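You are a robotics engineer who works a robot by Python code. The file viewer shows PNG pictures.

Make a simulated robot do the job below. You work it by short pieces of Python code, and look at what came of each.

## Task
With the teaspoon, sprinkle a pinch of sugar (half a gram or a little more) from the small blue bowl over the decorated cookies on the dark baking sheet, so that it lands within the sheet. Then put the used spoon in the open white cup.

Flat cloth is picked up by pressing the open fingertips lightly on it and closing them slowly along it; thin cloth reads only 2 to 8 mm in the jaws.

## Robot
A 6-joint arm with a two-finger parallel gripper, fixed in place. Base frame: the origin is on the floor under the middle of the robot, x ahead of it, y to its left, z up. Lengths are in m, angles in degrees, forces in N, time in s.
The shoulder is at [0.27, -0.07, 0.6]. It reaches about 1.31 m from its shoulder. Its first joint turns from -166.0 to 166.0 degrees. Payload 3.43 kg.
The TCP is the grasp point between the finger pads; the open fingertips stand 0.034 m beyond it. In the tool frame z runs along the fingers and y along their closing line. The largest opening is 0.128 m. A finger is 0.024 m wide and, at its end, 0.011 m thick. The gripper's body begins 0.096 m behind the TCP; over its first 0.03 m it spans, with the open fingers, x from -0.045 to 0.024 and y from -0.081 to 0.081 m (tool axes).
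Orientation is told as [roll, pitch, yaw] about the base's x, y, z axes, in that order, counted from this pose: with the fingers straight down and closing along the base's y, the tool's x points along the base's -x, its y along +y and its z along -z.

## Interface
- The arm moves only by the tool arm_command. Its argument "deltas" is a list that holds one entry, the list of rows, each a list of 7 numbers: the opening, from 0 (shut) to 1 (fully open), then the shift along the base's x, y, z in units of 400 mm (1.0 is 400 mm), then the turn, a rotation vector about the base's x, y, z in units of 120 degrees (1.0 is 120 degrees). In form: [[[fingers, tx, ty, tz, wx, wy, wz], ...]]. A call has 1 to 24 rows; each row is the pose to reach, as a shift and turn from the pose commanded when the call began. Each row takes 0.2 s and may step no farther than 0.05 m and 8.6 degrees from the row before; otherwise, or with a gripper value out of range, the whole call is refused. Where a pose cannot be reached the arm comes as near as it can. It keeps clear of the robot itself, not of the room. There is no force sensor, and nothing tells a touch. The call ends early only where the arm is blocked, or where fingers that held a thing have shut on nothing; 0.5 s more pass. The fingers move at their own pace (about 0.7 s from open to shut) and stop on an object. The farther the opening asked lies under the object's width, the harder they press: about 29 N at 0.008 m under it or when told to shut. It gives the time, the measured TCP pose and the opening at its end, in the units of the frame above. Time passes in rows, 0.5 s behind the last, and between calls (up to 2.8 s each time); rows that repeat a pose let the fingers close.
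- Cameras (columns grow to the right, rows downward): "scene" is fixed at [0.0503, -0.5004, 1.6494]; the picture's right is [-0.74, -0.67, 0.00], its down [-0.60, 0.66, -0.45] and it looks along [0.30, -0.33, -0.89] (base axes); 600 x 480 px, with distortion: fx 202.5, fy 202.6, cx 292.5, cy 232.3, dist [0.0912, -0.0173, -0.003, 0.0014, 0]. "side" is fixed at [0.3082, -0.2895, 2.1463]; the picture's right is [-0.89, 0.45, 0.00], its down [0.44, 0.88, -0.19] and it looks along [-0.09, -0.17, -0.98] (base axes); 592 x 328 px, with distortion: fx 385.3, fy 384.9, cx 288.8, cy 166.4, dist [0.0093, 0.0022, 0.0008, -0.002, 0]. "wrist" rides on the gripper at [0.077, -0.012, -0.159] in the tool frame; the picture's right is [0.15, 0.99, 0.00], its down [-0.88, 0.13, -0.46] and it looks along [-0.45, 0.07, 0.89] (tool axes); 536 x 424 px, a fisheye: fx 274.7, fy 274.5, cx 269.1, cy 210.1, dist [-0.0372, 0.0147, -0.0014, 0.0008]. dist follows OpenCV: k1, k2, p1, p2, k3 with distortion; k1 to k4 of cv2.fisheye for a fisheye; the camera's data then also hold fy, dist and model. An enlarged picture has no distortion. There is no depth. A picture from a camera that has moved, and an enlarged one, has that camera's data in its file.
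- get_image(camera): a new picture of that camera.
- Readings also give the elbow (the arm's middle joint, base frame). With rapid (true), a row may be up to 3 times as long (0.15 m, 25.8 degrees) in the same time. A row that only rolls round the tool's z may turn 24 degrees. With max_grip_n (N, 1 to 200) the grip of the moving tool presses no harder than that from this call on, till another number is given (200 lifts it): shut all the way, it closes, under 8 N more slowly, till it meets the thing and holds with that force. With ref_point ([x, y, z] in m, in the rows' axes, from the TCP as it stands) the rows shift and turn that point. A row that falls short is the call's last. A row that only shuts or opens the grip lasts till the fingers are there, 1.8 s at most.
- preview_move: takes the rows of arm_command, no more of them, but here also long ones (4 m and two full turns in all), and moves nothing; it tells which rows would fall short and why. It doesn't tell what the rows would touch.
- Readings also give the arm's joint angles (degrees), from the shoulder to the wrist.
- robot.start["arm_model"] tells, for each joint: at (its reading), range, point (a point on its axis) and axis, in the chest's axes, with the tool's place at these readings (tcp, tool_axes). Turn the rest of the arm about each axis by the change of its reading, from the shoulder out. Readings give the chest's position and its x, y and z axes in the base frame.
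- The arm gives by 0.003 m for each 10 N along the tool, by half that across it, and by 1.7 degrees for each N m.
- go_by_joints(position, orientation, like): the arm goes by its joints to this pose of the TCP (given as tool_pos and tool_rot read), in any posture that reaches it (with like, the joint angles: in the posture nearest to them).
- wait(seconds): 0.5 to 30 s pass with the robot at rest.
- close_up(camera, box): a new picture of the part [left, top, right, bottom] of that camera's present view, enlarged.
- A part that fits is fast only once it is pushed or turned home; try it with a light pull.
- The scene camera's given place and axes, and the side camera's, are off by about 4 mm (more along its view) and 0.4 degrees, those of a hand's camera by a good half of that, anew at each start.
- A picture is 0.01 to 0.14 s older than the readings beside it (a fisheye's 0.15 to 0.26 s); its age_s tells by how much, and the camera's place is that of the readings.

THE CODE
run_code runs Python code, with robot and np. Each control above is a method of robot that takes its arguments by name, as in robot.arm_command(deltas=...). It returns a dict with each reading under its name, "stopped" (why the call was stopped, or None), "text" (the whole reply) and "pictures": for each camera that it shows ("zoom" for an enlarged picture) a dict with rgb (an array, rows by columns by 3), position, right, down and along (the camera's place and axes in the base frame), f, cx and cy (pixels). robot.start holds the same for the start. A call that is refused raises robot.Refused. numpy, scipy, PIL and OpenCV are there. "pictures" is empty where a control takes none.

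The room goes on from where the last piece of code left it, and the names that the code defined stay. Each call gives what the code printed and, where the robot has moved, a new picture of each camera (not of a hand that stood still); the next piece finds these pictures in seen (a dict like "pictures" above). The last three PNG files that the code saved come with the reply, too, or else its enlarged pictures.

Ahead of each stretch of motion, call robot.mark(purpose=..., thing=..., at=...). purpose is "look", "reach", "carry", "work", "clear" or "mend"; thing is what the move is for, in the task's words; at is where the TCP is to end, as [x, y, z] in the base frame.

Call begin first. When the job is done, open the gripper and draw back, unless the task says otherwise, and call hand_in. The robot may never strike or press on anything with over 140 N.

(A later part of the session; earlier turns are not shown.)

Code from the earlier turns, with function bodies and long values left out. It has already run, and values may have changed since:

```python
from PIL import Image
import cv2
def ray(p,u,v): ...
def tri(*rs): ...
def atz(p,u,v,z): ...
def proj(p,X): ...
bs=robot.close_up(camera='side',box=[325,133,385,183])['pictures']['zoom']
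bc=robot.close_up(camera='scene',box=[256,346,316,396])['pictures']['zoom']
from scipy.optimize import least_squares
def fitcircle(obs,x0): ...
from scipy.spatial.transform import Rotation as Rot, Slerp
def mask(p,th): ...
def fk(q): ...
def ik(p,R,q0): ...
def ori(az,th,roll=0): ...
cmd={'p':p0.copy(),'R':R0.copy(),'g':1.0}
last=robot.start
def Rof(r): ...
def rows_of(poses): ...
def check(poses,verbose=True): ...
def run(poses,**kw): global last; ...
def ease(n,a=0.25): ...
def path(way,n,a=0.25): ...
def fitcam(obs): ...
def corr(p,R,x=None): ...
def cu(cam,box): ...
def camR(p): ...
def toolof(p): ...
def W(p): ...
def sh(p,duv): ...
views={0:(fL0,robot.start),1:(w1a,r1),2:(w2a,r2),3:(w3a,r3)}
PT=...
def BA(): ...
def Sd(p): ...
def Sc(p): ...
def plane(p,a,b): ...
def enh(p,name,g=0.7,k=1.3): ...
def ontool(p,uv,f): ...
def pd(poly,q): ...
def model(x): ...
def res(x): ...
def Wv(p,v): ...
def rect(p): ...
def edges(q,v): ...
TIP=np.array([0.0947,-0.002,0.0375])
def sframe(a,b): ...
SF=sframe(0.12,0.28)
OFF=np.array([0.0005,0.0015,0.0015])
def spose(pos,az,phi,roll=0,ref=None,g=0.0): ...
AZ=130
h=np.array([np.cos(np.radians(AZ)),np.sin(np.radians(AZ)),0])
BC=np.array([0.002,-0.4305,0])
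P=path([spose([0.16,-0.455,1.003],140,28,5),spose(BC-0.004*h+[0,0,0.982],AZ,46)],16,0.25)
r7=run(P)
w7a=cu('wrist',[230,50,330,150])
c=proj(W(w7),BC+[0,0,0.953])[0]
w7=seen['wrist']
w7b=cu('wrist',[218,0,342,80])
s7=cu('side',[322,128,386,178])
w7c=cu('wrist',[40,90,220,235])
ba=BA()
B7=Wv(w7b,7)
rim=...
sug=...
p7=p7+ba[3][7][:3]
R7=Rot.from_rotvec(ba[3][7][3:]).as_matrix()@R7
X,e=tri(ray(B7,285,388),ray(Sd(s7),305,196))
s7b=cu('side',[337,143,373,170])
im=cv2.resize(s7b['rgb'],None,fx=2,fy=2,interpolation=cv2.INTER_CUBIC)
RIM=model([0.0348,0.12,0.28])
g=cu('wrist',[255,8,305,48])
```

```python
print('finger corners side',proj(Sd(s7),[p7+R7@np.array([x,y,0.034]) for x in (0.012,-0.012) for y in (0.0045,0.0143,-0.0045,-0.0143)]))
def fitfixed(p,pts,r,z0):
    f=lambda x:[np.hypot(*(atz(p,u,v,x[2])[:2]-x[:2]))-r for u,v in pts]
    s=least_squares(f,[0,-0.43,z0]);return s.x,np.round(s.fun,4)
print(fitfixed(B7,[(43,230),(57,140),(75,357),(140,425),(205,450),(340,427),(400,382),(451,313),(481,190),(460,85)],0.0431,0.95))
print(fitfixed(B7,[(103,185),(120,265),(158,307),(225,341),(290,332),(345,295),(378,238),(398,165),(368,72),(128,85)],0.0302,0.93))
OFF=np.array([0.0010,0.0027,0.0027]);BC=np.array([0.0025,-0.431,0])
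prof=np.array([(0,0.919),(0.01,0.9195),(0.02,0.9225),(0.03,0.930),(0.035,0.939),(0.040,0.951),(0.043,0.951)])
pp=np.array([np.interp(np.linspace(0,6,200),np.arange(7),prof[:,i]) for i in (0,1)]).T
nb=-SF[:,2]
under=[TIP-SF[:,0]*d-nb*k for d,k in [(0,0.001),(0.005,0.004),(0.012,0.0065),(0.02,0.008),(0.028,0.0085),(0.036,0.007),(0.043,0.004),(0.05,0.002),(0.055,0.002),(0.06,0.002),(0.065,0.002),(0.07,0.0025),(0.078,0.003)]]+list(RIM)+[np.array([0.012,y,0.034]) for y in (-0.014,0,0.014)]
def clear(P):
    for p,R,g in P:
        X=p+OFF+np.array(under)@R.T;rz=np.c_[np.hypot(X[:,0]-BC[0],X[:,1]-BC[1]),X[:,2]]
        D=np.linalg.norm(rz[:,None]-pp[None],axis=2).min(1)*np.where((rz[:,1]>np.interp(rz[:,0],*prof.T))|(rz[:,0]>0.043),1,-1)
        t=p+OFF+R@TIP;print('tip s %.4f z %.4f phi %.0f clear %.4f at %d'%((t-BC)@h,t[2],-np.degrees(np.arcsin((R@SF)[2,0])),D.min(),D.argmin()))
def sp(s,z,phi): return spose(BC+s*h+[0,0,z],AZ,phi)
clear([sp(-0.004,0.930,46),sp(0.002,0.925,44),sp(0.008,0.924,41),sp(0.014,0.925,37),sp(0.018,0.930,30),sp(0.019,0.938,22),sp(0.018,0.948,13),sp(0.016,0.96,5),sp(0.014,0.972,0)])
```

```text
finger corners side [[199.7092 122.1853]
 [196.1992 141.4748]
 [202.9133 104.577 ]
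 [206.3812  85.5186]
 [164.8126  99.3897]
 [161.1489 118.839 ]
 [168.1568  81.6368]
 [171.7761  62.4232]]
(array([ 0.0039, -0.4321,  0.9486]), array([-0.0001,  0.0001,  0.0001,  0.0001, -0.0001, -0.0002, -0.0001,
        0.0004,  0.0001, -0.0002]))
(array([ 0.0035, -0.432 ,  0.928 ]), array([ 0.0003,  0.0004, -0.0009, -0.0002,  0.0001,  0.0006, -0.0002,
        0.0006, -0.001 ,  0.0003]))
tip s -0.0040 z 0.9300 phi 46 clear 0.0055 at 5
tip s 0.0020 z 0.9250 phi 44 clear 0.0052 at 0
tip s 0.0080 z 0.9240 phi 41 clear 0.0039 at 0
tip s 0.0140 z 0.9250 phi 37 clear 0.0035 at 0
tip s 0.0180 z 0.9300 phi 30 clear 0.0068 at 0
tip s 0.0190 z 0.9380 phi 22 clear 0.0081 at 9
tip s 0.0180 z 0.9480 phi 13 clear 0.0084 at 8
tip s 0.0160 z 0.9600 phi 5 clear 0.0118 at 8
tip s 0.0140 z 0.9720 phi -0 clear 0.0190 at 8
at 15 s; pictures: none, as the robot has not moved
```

```python
BC=np.array([0.0032,-0.4317,0])
P=path([sp(-0.005,0.9285,46)],6,0.4)
robot.mark(purpose='work',thing='sugar in the small blue bowl',at=[float(x) for x in P[-1][0]])
r8=run(P)
w8a=cu('wrist',[230,30,330,130]);w8b=cu('wrist',[205,15,365,150]);s8=cu('side',[335,141,375,172])
print(toolof(w8a)[0]-cmd['p'])
```

```text
clock: 16.9
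tool_pos: [0.034, -0.4792, 1.0165]
tool_rot: [13.8, -39.2, -47.6]
finger_gap: 0.0067
joint angles: [139.1, -2.4, 0.0, 93.8, 38.8, 103.7, -92.1]
elbow: [0.2549, -0.0838, 1.1741]
joints allow a turn about the tool's z of: [260.0, -80.0]
chest position: [0.2699, -0.001, 0.5992]
chest axes: [[1.0, 0.0, -0.0008], [0.0, 1.0, 0.0014], [0.0008, -0.0014, 1.0]]
stopped None err [0.0003 0.0006 0.0021] [ 0.0664  0.1958 -0.048 ]
[0.0005 0.0014 0.0029]
at 17 s; pictures: scene, wrist, side, 087_zoom.png, 088_zoom.png, 089_zoom.png
```

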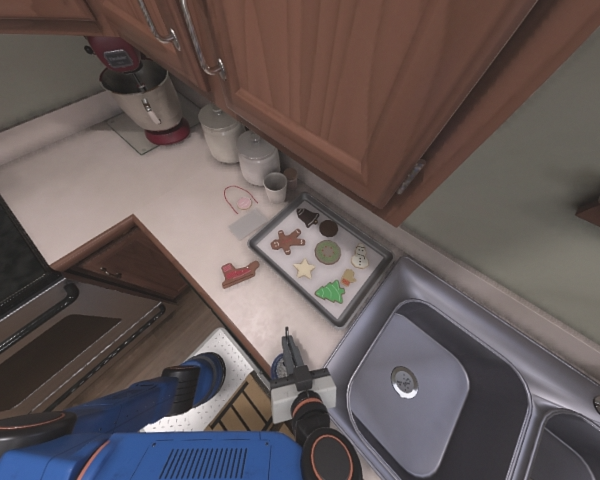

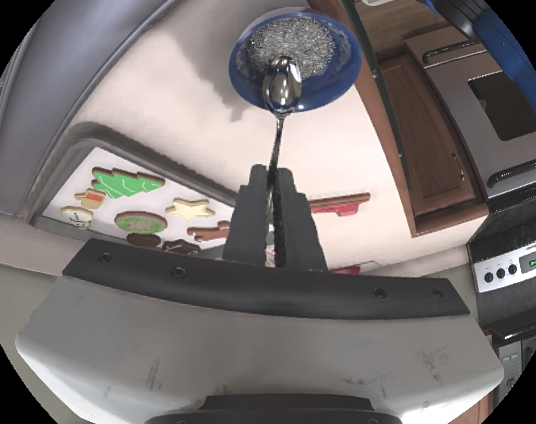

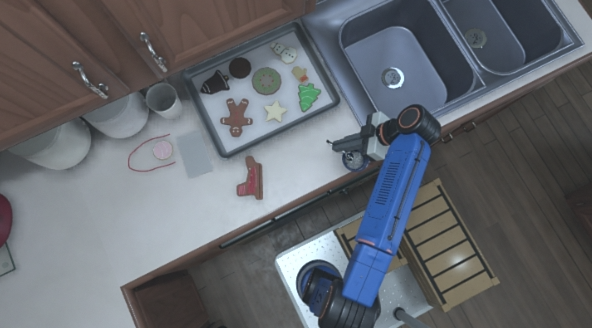

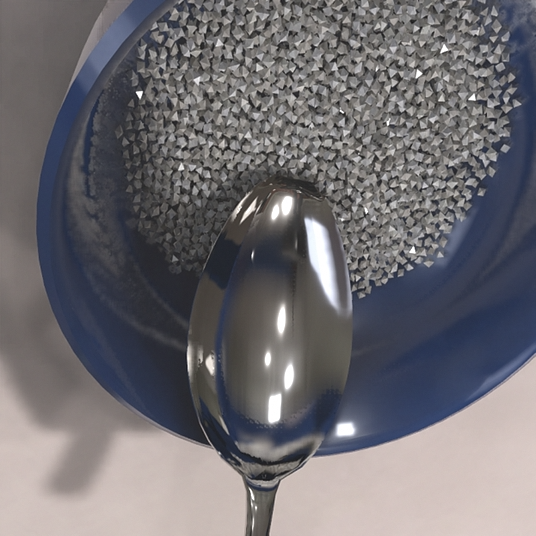

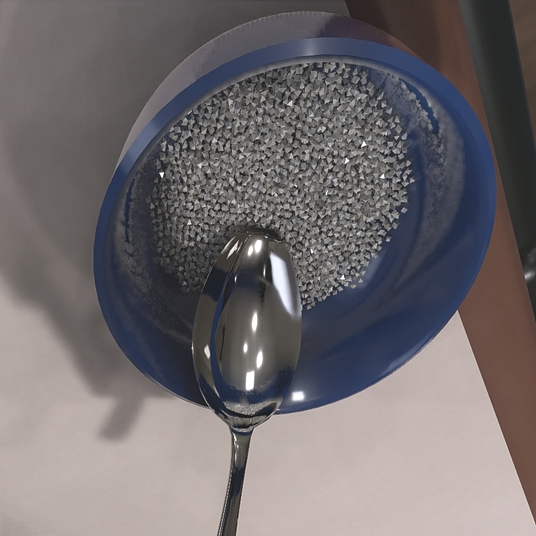

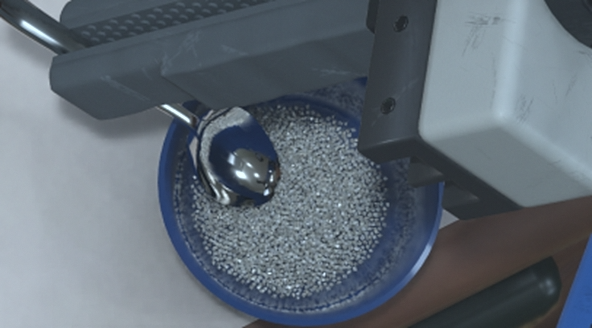

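```python
p8,R8=toolof(w8b);B8=W(w8b)
rim8=fitfixed(B8,[(93,260),(108,335),(150,380),(205,405),(320,408),(400,370),(460,305),(496,190),(465,98),(400,50),(310,38),(200,78),(130,150)],0.0431,0.95);print(rim8)
su8=fitfixed(B8,[(150,210),(160,260),(185,290),(310,305),(360,277),(395,230),(413,175),(400,110)],0.0302,0.93);print(su8)
t=p8+R8@TIP;n=np.array([-h[1],h[0],0]);print('tip',t,(t-rim8[0])@h,(t-rim8[0])@n)
zs_=rim8[0][2]-0.0207
a=atz(B8,264,227,zs_)-rim8[0];print('wrist on sugar',a@h,a@n,ray(B8,264,227)[1]@np.c_[h,n,[0,0,1]])
rs=fitfixed(Sd(s8),[(158,190),(185,268),(250,317),(380,308),(425,262),(444,195),(172,122)],0.0431,0.95);print(rs)
for uv in [(262,200),(268,196)]:
    b=atz(Sd(s8),*uv,0.930)-np.array([0.0021,-0.4305,0]);print('side on sugar',b@h,b@n,ray(Sd(s8),*uv)[1]@np.c_[h,n,[0,0,1]])
g=cu('wrist',[262,35,308,81]);enh(g,'o.png')
g=cu('side',[344,152,362,166]);enh(g,'o2.png');sg=g
```

```text
(array([ 0.0038, -0.4316,  0.9506]), array([ 0.    ,  0.0008, -0.0001, -0.001 ,  0.0003,  0.0005, -0.0003,
       -0.0002, -0.    ,  0.    ,  0.0001,  0.    , -0.0003]))
(array([ 0.0034, -0.4313,  0.9287]), array([-0.0004,  0.0004,  0.0002, -0.0006,  0.0003, -0.0001,  0.0003,
       -0.0001]))
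tip [ 0.0055 -0.4366  0.929 ] -0.004914115987748541 0.001908702059787717
wrist on sugar -0.004458393435805956 0.0020522896221022596 [-0.5135 -0.3073 -0.8012]
(array([ 0.003 , -0.4297,  0.9536]), array([-0.0001,  0.0002, -0.0002,  0.0001, -0.    , -0.    ,  0.0001]))
side on sugar -0.007675877682308663 -0.00332064024473652 [ 0.0642  0.253  -0.9653]
side on sugar -0.006450232114767569 -0.0014236038339643549 [ 0.0651  0.2544 -0.9649]
at 18 s; pictures: o.png, o2.png
```

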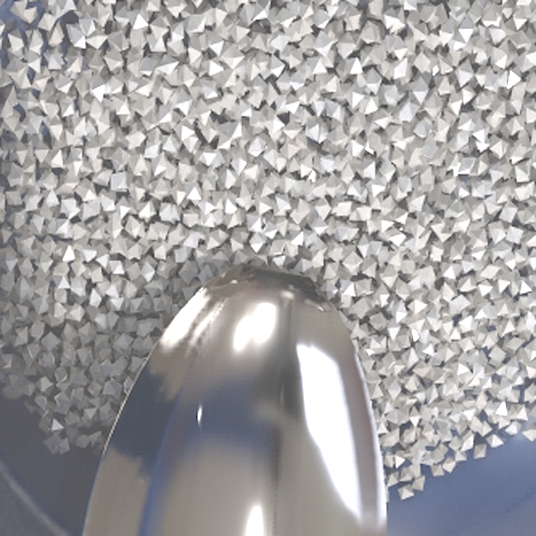

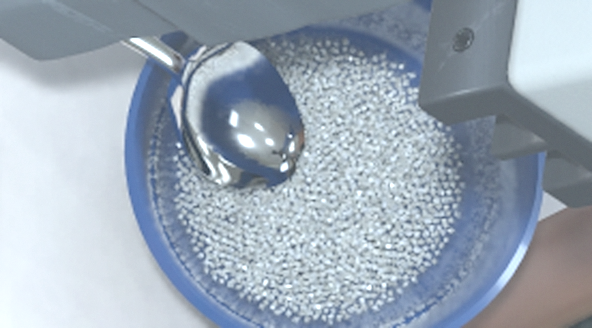

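```python
BC=BC-0.0015*n
P=path([sp(0.001,0.924,44),sp(0.007,0.9228,41),sp(0.012,0.9235,38)],7,0.3)
r9=run(P)
w9a=cu('wrist',[245,30,325,110]);w9b=cu('wrist',[205,15,365,150]);s9=cu('side',[335,141,375,172])
print(toolof(w9a)[0]-cmd['p'])
```

```text
clock: 19.4
tool_pos: [0.0329, -0.473, 1.0046]
tool_rot: [14.4, -31.5, -48.0]
finger_gap: 0.0067
joint angles: [136.7, -2.4, 0.0, 93.1, 31.8, 103.2, -89.2]
elbow: [0.2565, -0.0858, 1.1744]
joints allow a turn about the tool's z of: [260.0, -80.0]
chest position: [0.2699, -0.001, 0.5992]
chest axes: [[1.0, 0.0, -0.0008], [0.0, 1.0, 0.0014], [0.0008, -0.0014, 1.0]]
stopped None err [0.0013 0.0019 0.003 ] [-0.035  -0.1296 -0.0979]
[0.0008 0.0027 0.0025]
at 20 s; pictures: scene, wrist, side, 094_zoom.png, 095_zoom.png, 096_zoom.png
```

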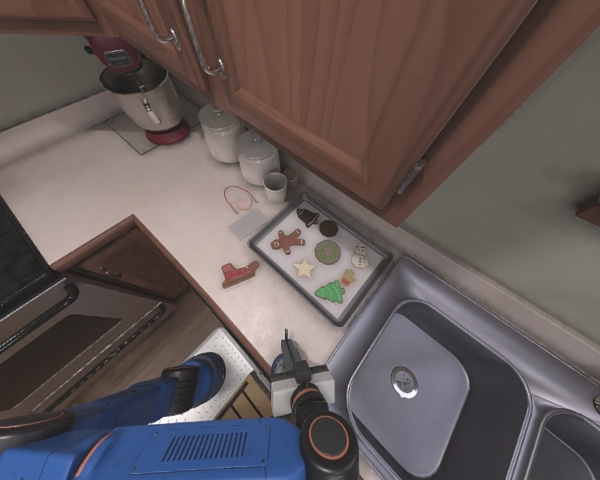

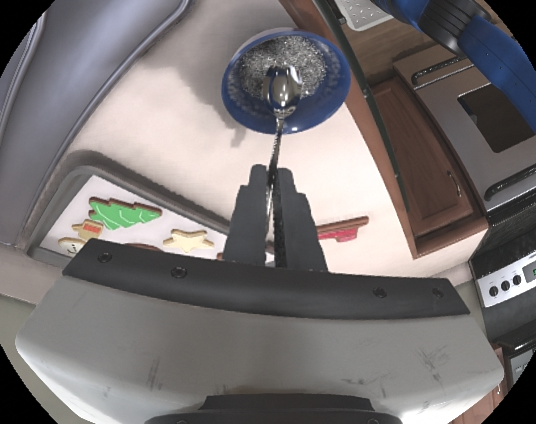

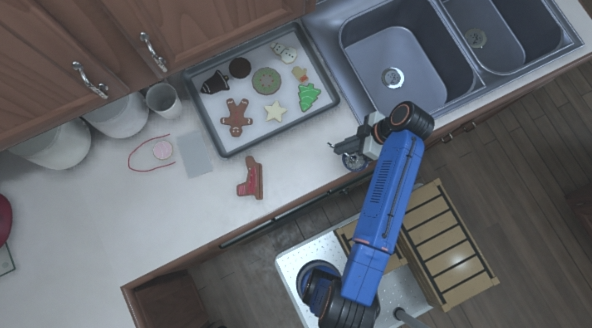

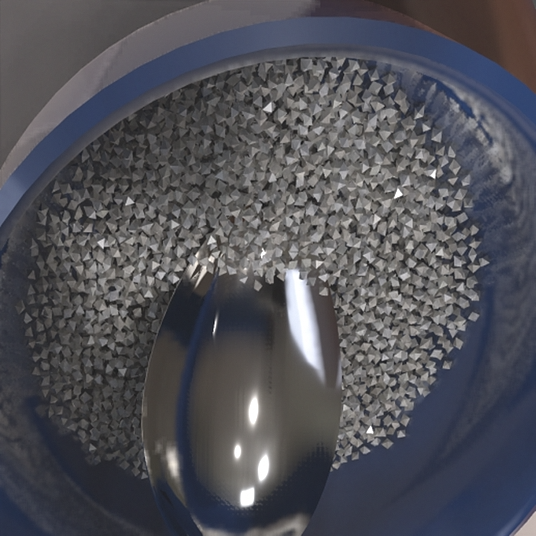

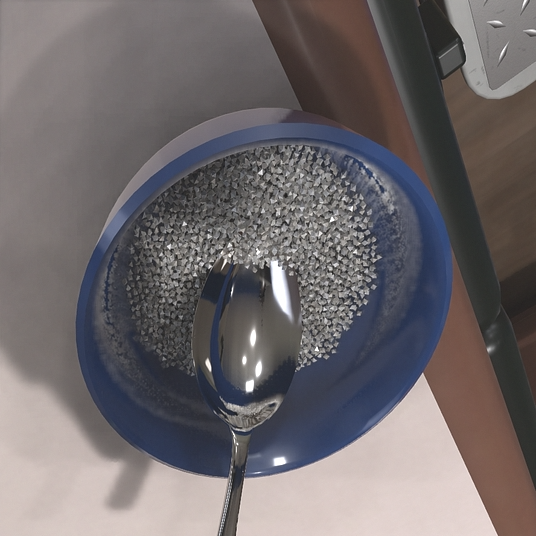

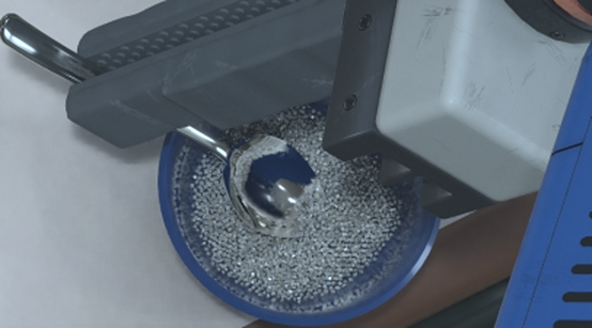

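```python
prof=np.array([(0,0.919),(0.01,0.9195),(0.02,0.9222),(0.031,0.930),(0.036,0.939),(0.039,0.951),(0.043,0.951)])
pp=np.array([np.interp(np.linspace(0,6,200),np.arange(7),prof[:,i]) for i in (0,1)]).T
P=path([sp(0.015,0.9228,32.5),sp(0.021,0.925,27.5)],6,0.3)
clear(P)
r10=run(P)
w10a=cu('wrist',[245,40,325,120]);w10b=cu('wrist',[205,25,365,165]);s10=cu('side',[335,141,375,172])
print(toolof(w10a)[0]-cmd['p'])
```

```text
tip s 0.0121 z 0.9232 phi 37 clear 0.0024 at 0
tip s 0.0127 z 0.9227 phi 35 clear 0.0017 at 0
tip s 0.0146 z 0.9227 phi 33 clear 0.0013 at 0
tip s 0.0176 z 0.9235 phi 30 clear 0.0011 at 0
tip s 0.0201 z 0.9245 phi 28 clear 0.0014 at 0
tip s 0.0210 z 0.9250 phi 28 clear 0.0013 at 0
clock: 25.1
tool_pos: [0.0352, -0.4779, 0.9906]
tool_rot: [14.5, -20.7, -48.1]
finger_gap: 0.0067
joint angles: [131.6, -1.9, 0.0, 91.7, 22.4, 102.3, -83.7]
elbow: [0.2534, -0.0894, 1.1739]
joints allow a turn about the tool's z of: [250.0, -80.0]
chest position: [0.2699, -0.001, 0.5992]
chest axes: [[1.0, 0.0, -0.0008], [0.0, 1.0, 0.0015], [0.0008, -0.0015, 1.0]]
stopped None err [0.0006 0.0006 0.0002] [-0.001   0.2912 -0.1401]
[0.0015 0.0019 0.0011]
at 25 s; pictures: scene, wrist, side, 099_zoom.png, 100_zoom.png, 101_zoom.png
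```

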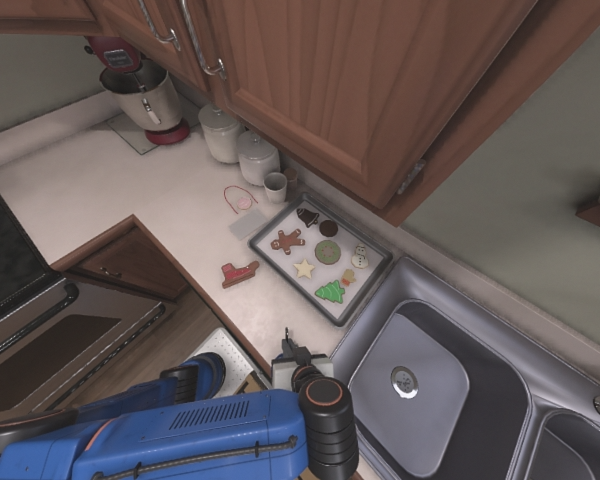

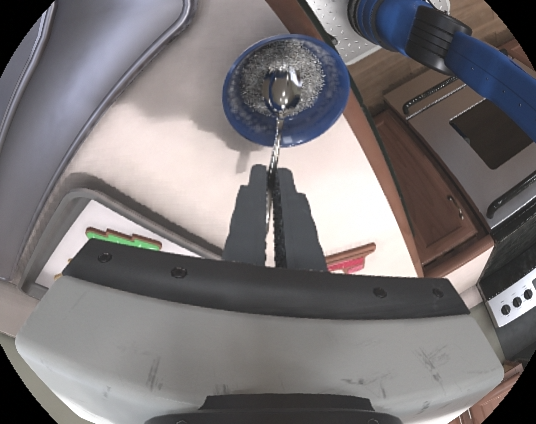

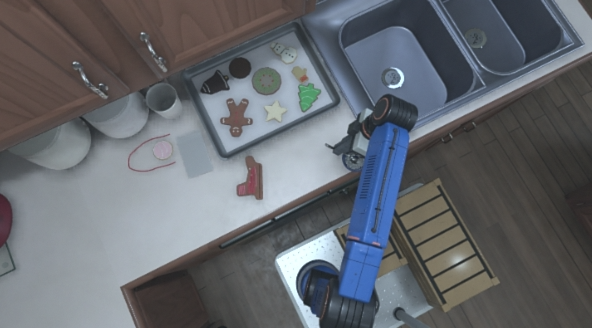

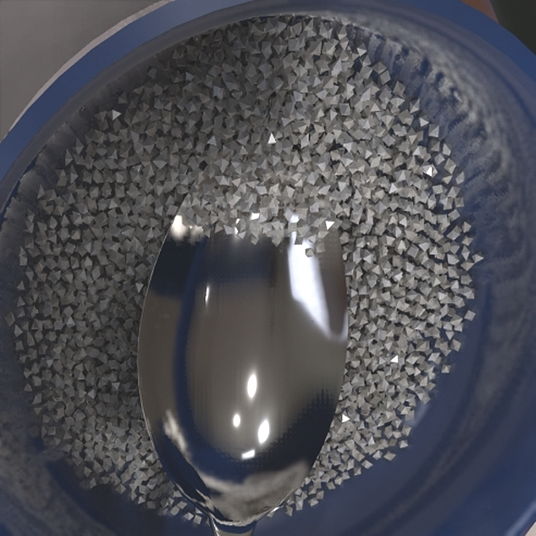

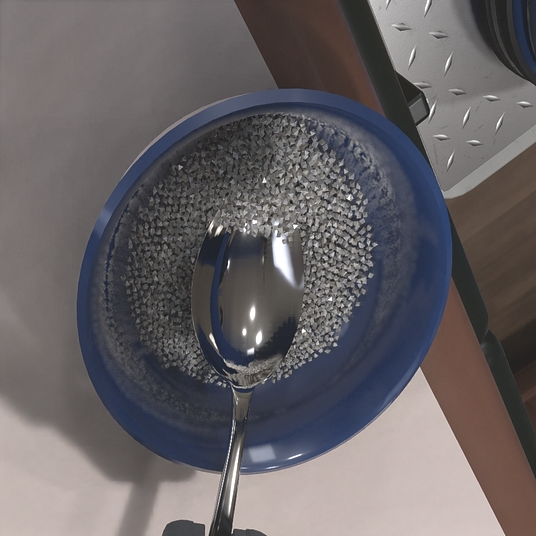

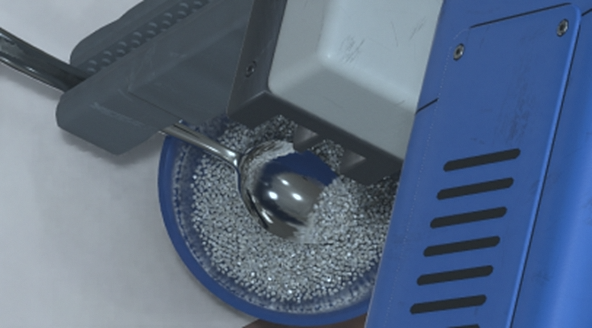

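```python
def overlay(p,name,k=2,pts=None):
    P,R=toolof(p);im=cv2.resize(np.clip(255*1.3*(p['rgb']/255.)**0.7,0,255).astype(np.uint8),None,fx=k,fy=k,interpolation=cv2.INTER_CUBIC)
    for u,v in proj(W(p),P+(RIM if pts is None else pts)@R.T): cv2.circle(im,(int((u+.5)*k),int((v+.5)*k)),2,(255,0,0),-1)
    Image.fromarray(im).save(name)
w10c=cu('wrist',[230,50,330,150]);overlay(w10a,'o.png');overlay(w9a,'o1.png')
Image.fromarray(np.hstack([w7a['rgb'],w10c['rgb']])).save('o2.png')
print(w9a['f'],w10a['f'])
p,R=toolof(w10b)
rr=fitfixed(W(w10b),[(77,310),(90,385),(135,440),(200,468),(280,469),(360,435),(420,370),(453,260),(430,165),(370,108),(290,88),(190,118),(110,200)],0.0431,0.95);print(rr)
t=p+R@TIP-rr[0];print(t@h,t@n,t[2])
p,R=toolof(w9b)
rr=fitfixed(W(w9b),[(76,325),(92,395),(135,445),(200,473),(280,473),(360,440),(425,375),(454,270),(430,190),(370,139),(290,124),(190,150),(110,222)],0.0431,0.95);print(rr)
t=p+R@TIP-rr[0];print(t@h,t@n,t[2])
```

```text
1288.9 1351.7
(array([ 0.0051, -0.4302,  0.9501]), array([ 0.0001,  0.0007,  0.0002, -0.0009, -0.0004,  0.0006,  0.0003,
       -0.0002, -0.0001, -0.0001,  0.0001, -0.    , -0.0003]))
0.02019208812098937 0.0011918054108561798 -0.026513850096624436
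(array([ 0.0041, -0.43  ,  0.9498]), array([ 0.0003,  0.0001, -0.0003, -0.0006, -0.0001,  0.0005,  0.0006,
       -0.0003, -0.0002, -0.0002, -0.0003,  0.0002,  0.0003]))
0.011249061940588178 6.328227315146161e-05 -0.02669173758013632
at 28 s; pictures: o.png, o1.png, o2.png
```

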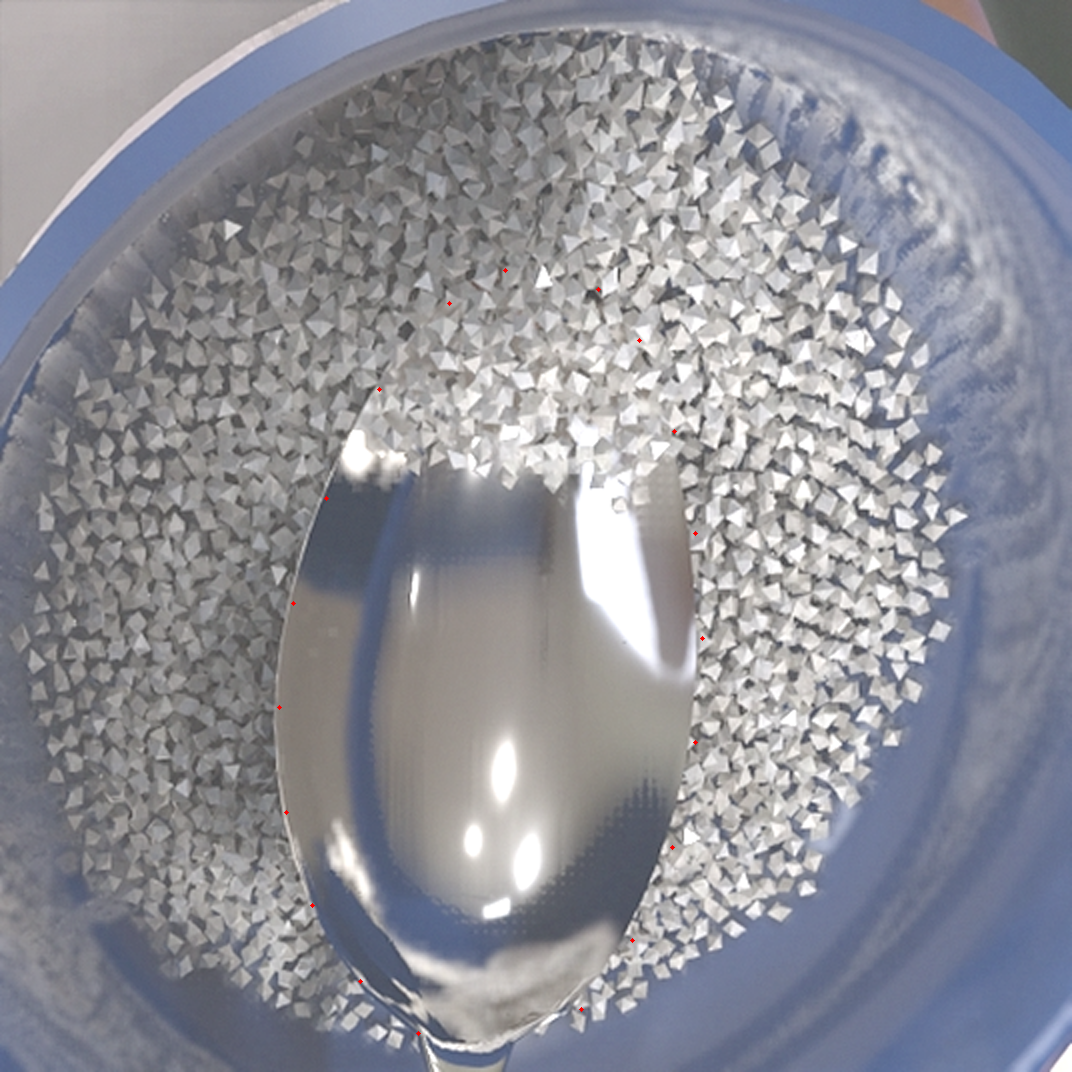

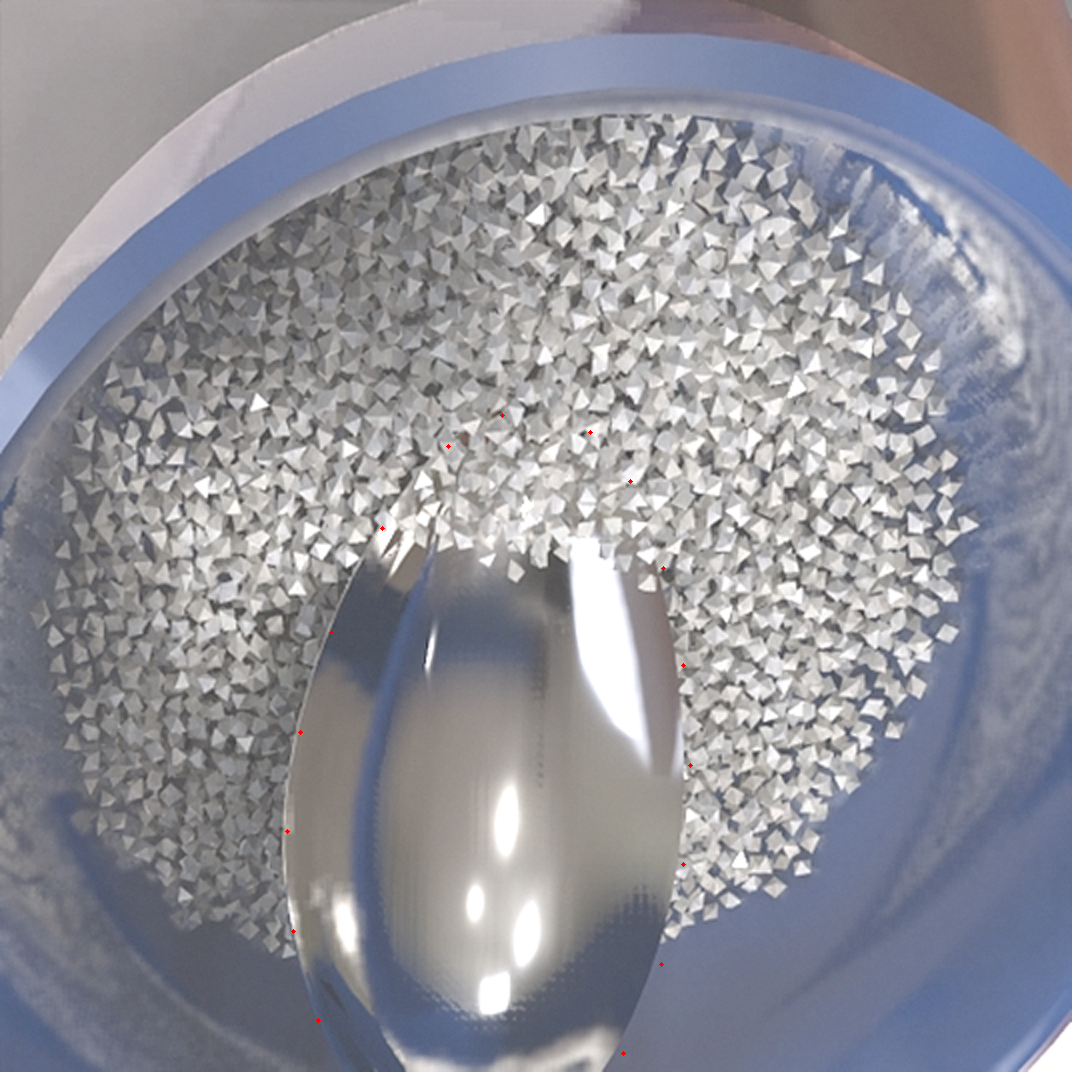

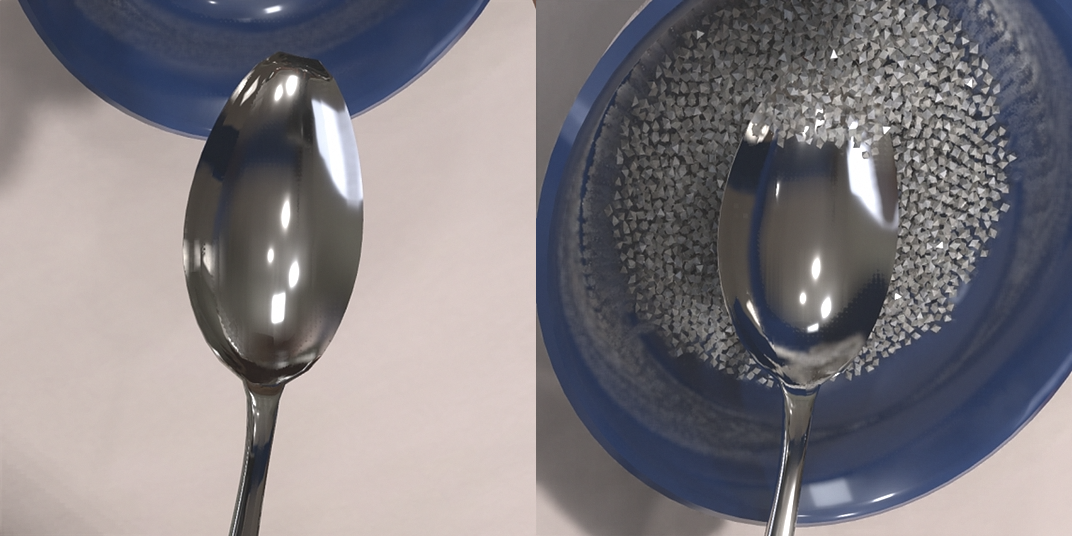

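```python
P=path([sp(0.0262,0.9283,23.5),sp(0.0305,0.934,19),sp(0.0325,0.942,12.5),sp(0.030,0.953,5),sp(0.020,0.968,0)],13,0.2)
clear(P);check(P,False)
r11=run(P)
w11a=cu('wrist',[252,50,312,120]);w11b=cu('wrist',[205,25,365,165])
print(toolof(w11a)[0]-cmd['p'])
```

```text
tip s 0.0218 z 0.9253 phi 27 clear 0.0011 at 0
tip s 0.0239 z 0.9265 phi 25 clear 0.0007 at 0
tip s 0.0269 z 0.9291 phi 23 clear 0.0011 at 0
tip s 0.0296 z 0.9326 phi 20 clear 0.0024 at 0
tip s 0.0316 z 0.9361 phi 17 clear 0.0022 at 0
tip s 0.0323 z 0.9393 phi 15 clear 0.0031 at 0
tip s 0.0325 z 0.9429 phi 12 clear 0.0043 at 0
tip s 0.0322 z 0.9467 phi 9 clear 0.0047 at 11
tip s 0.0311 z 0.9508 phi 6 clear 0.0051 at 11
tip s 0.0287 z 0.9553 phi 4 clear 0.0065 at 11
tip s 0.0245 z 0.9617 phi 2 clear 0.0106 at 11
tip s 0.0212 z 0.9664 phi 0 clear 0.0139 at 9
tip s 0.0200 z 0.9680 phi 0 clear 0.0150 at 9
every row is in reach
clock: 34.3
tool_pos: [0.0501, -0.497, 0.9929]
tool_rot: [15.5, 6.5, -48.3]
finger_gap: 0.0067
joint angles: [117.2, 2.1, 0.0, 85.6, -0.3, 109.1, -68.2]
elbow: [0.2403, -0.1289, 1.1684]
joints allow a turn about the tool's z of: [240.0, -100.0]
chest position: [0.2699, -0.0012, 0.5992]
chest axes: [[1.0, 0.0, -0.0009], [0.0, 1.0, 0.0018], [0.0009, -0.0018, 1.0]]
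stopped None err [ 0.0001 -0.0002  0.0021] [-0.1625  0.0444 -0.1247]
[0.0006 0.0017 0.0025]
at 34 s; pictures: scene, wrist, side, 106_zoom.png, 107_zoom.png
```

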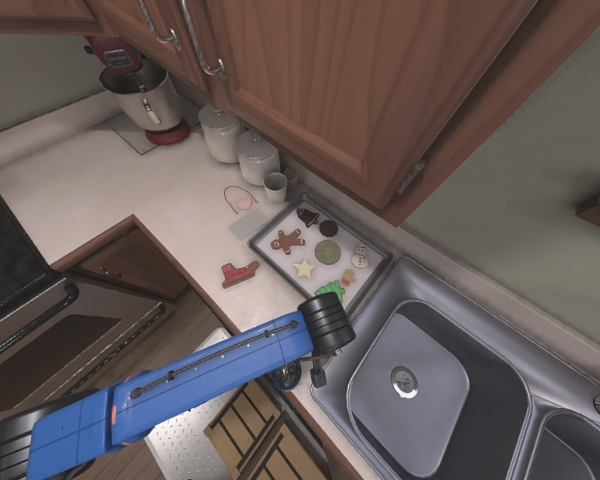

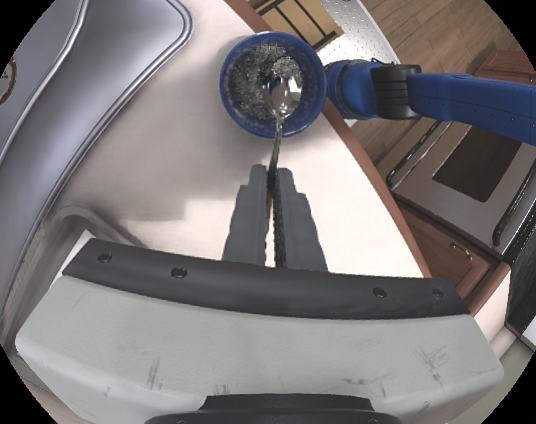

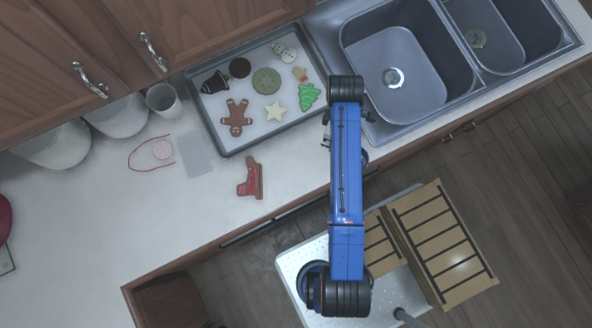

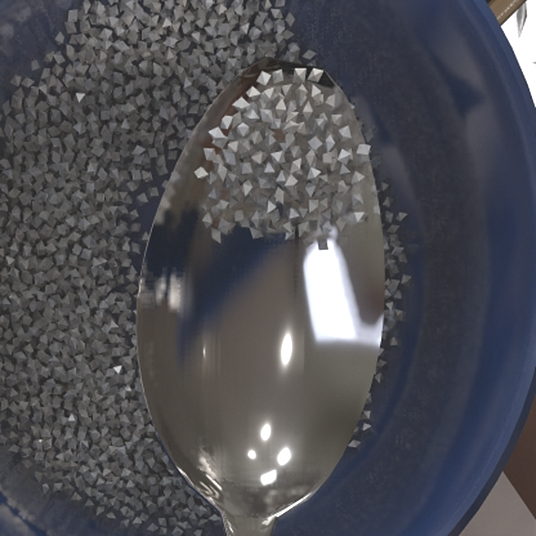

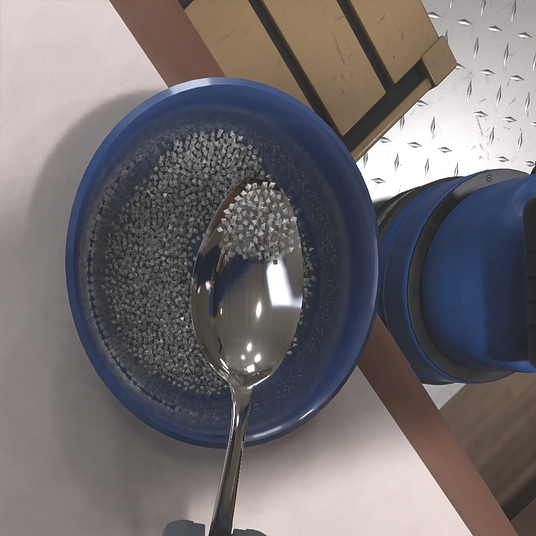

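```python
g=cu('wrist',[270,53,302,84]);print(g['f'])
def big(p,name,k=2,g=0.8,m=1.3):
    Image.fromarray(cv2.resize(np.clip(255*m*(p['rgb']/255.)**g,0,255).astype(np.uint8),None,fx=k,fy=k,interpolation=cv2.INTER_CUBIC)).save(name)
big(g,'o.png');g11=g
sc11=cu('scene',[270,358,300,388]);big(sc11,'o1.png');print(sc11['f'])
```

```text
1999.5
3366.8
at 34 s; pictures: o.png, o1.png
```

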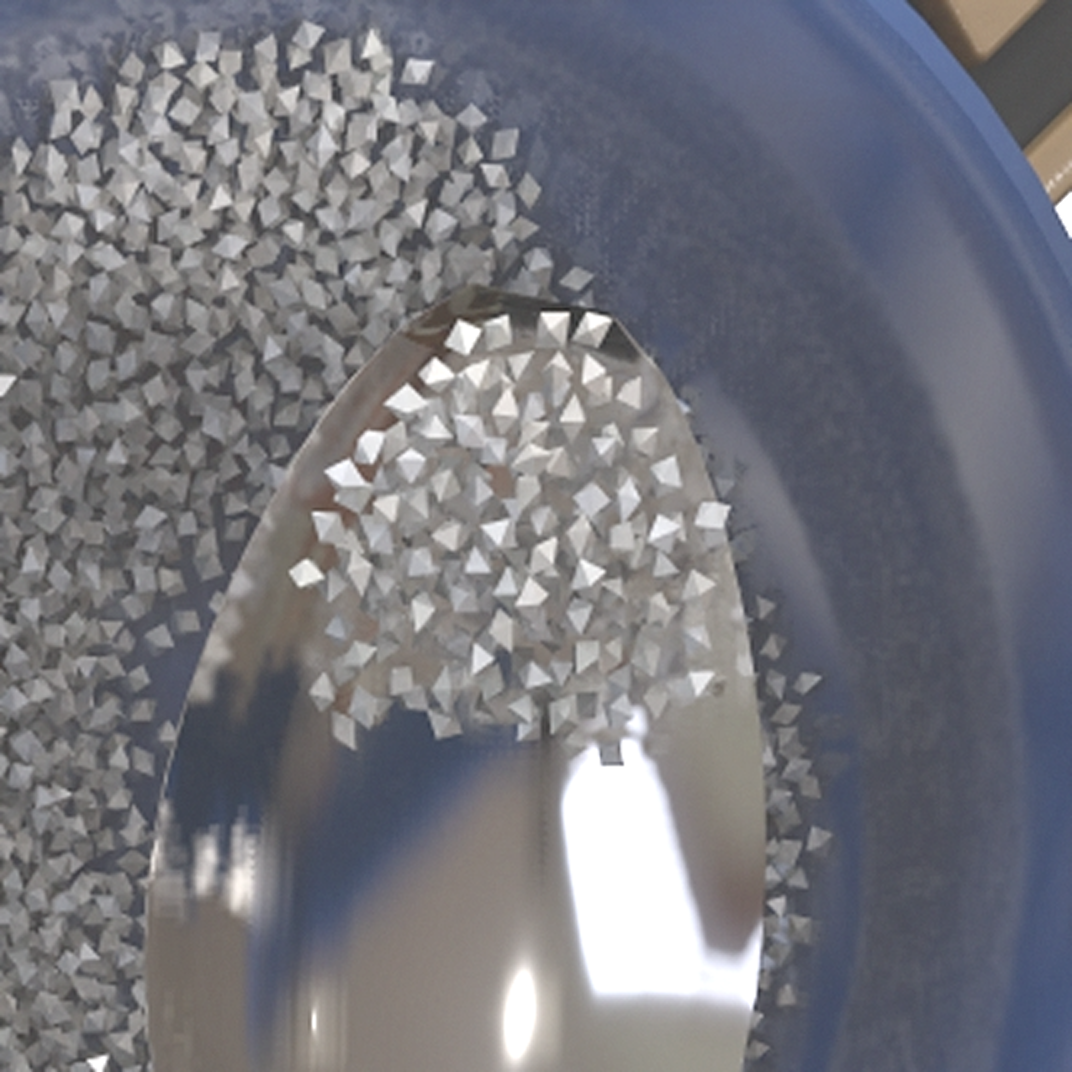

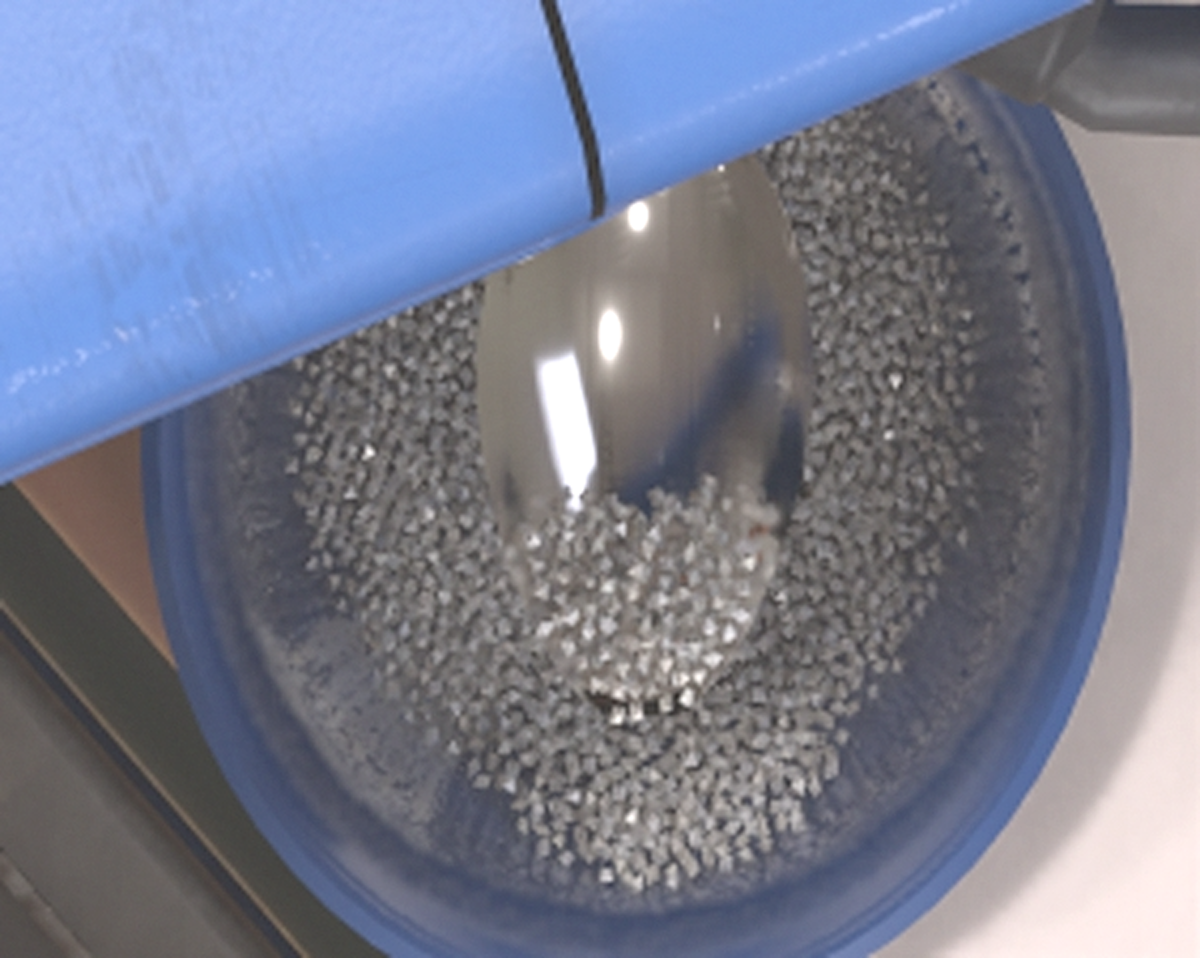

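```python
q=np.array(last['joint angles'])
for az_ in (130,145,155,160,165,170):
    hh=np.array([np.cos(np.radians(az_)),np.sin(np.radians(az_)),0]);o=[]
    for phi,s_,z in ((-26,0.02,1.0),(-20,0.02,0.992),(0,0.02,0.97),(20,0.012,0.95),(30,0.008,0.932),(32,0.015,0.923)):
        p,R,_=spose(BC+hh*s_+[0,0,z],az_,phi);qq,e=ik(p,R,q);o.append(round(qq[5],1))
    print(az_,o)
```

```text
130 [np.float64(117.2), np.float64(115.2), np.float64(109.1), np.float64(104.6), np.float64(102.5), np.float64(102.0)]
145 [np.float64(112.3), np.float64(111.1), np.float64(108.3), np.float64(107.9), np.float64(107.7), np.float64(107.5)]
155 [np.float64(108.6), np.float64(107.9), np.float64(107.4), np.float64(109.7), np.float64(110.7), np.float64(110.7)]
160 [np.float64(106.6), np.float64(106.2), np.float64(106.9), np.float64(110.4), np.float64(112.1), np.float64(112.2)]
165 [np.float64(104.5), np.float64(104.4), np.float64(106.2), np.float64(111.1), np.float64(113.3), np.float64(113.5)]
170 [np.float64(102.4), np.float64(102.5), np.float64(105.5), np.float64(111.6), np.float64(114.4), np.float64(114.6)]
at 34 s; pictures: none, as the robot has not moved
```

```python
h0=h.copy();BC=np.array([0.0040,-0.4306,0])
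AZ=155;h=np.array([np.cos(np.radians(AZ)),np.sin(np.radians(AZ)),0]);n=np.array([-h[1],h[0],0])
END=np.array([-0.046,0,0.032])
P=path([sp(0.018,1.002,-25)],9,0.3)
clear(P);check(P,False);print([round((p+OFF+R@END)[2],3) for p,R,_ in P])
robot.mark(purpose='work',thing='sugar in the teaspoon',at=[float(x) for x in P[-1][0]])
r12=run(P)
g12=cu('wrist',[262,62,304,104]);big(g12,'o.png')
sc12=cu('scene',[266,354,300,388]);big(sc12,'o1.png',1)
```

```text
tip s 0.0183 z 0.9689 phi -1 clear 0.0152 at 9
tip s 0.0197 z 0.9718 phi -3 clear 0.0155 at 10
tip s 0.0213 z 0.9766 phi -7 clear 0.0156 at 11
tip s 0.0223 z 0.9820 phi -10 clear 0.0158 at 32
tip s 0.0224 z 0.9876 phi -14 clear 0.0144 at 32
tip s 0.0215 z 0.9931 phi -18 clear 0.0135 at 32
tip s 0.0199 z 0.9980 phi -22 clear 0.0132 at 32
tip s 0.0185 z 1.0010 phi -24 clear 0.0132 at 32
tip s 0.0180 z 1.0020 phi -25 clear 0.0132 at 32
every row is in reach
[np.float64(0.957), np.float64(0.954), np.float64(0.95), np.float64(0.946), np.float64(0.942), np.float64(0.939), np.float64(0.936), np.float64(0.934), np.float64(0.933)]
clock: 36.4
tool_pos: [0.0766, -0.4704, 0.9832]
tool_rot: [16.7, 31.8, -22.7]
finger_gap: 0.0067
joint angles: [101.7, -0.8, 0.0, 94.1, -27.6, 109.3, -78.0]
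elbow: [0.263, -0.1061, 1.1751]
joints allow a turn about the tool's z of: [250.0, -90.0]
chest position: [0.27, -0.0012, 0.5991]
chest axes: [[1.0, 0.0, -0.001], [0.0, 1.0, 0.0018], [0.001, -0.0018, 1.0]]
stopped None err [0.0014 0.0021 0.0024] [0.1998 0.1579 0.0773]
at 36 s; pictures: scene, wrist, side, o.png, o1.png
```

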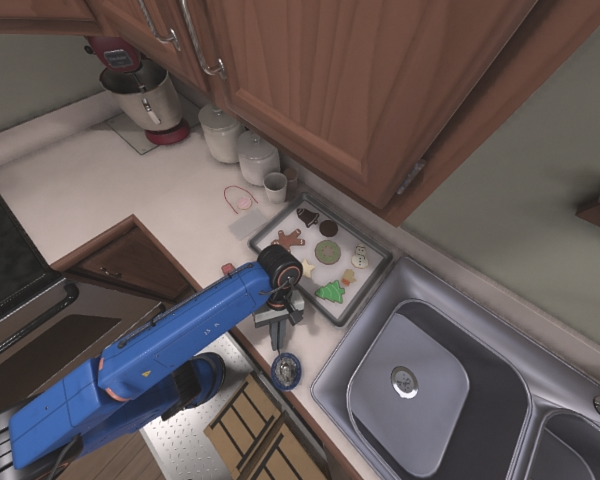

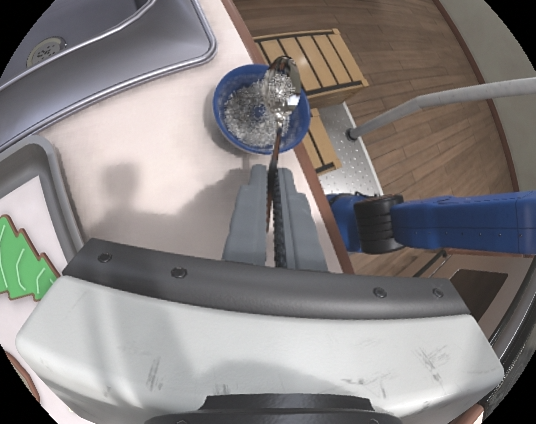

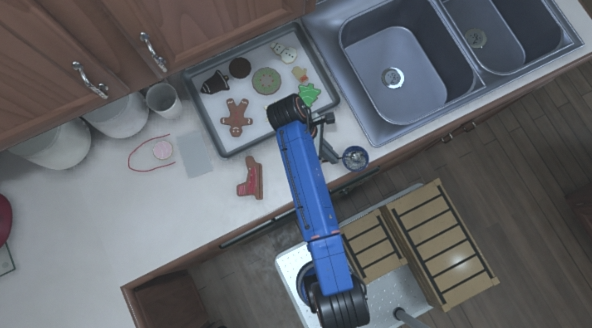

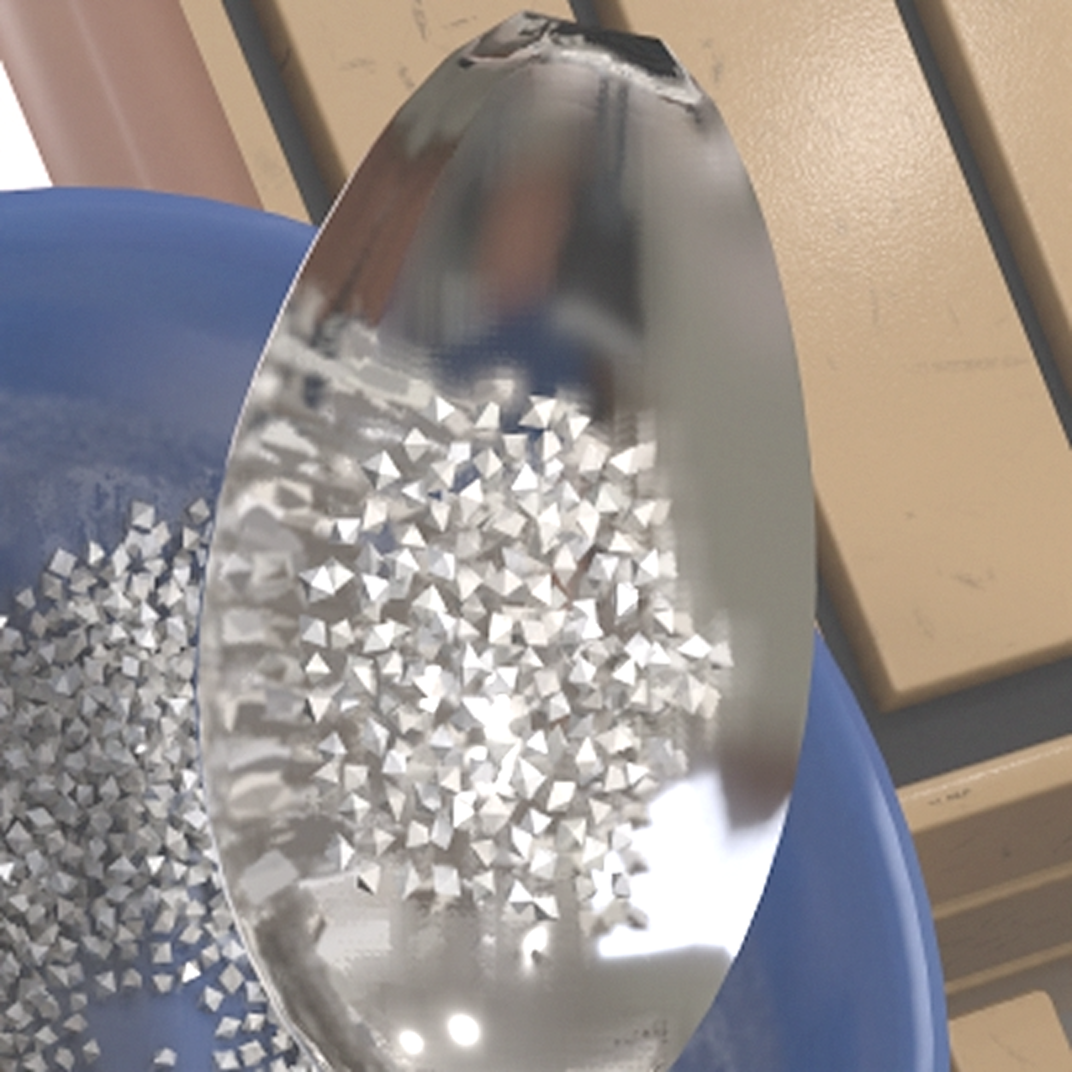

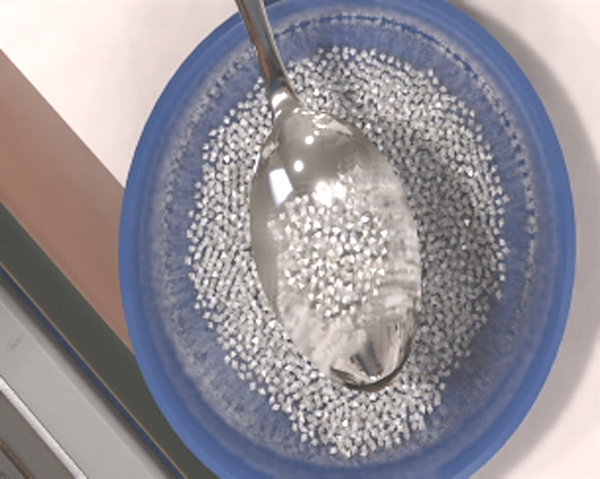

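```python
w12b=cu('wrist',[208,60,314,160])
pts=[BC+h*s_+[0,0,z] for s_,z in [(0,0.922),(0.01,0.923),(0.02,0.925),(0.03,0.933)]]+[BC+[0.0431*np.cos(a),0.0431*np.sin(a),0.950] for a in np.linspace(0,6.28,24)]
P_,R_=toolof(w12b);overlay(w12b,'o.png',2,(np.array(pts)-P_)@R_)
s12=cu('side',[335,141,375,172]);big(s12,'o1.png')
```

```text
at 36 s; pictures: o.png, o1.png
```

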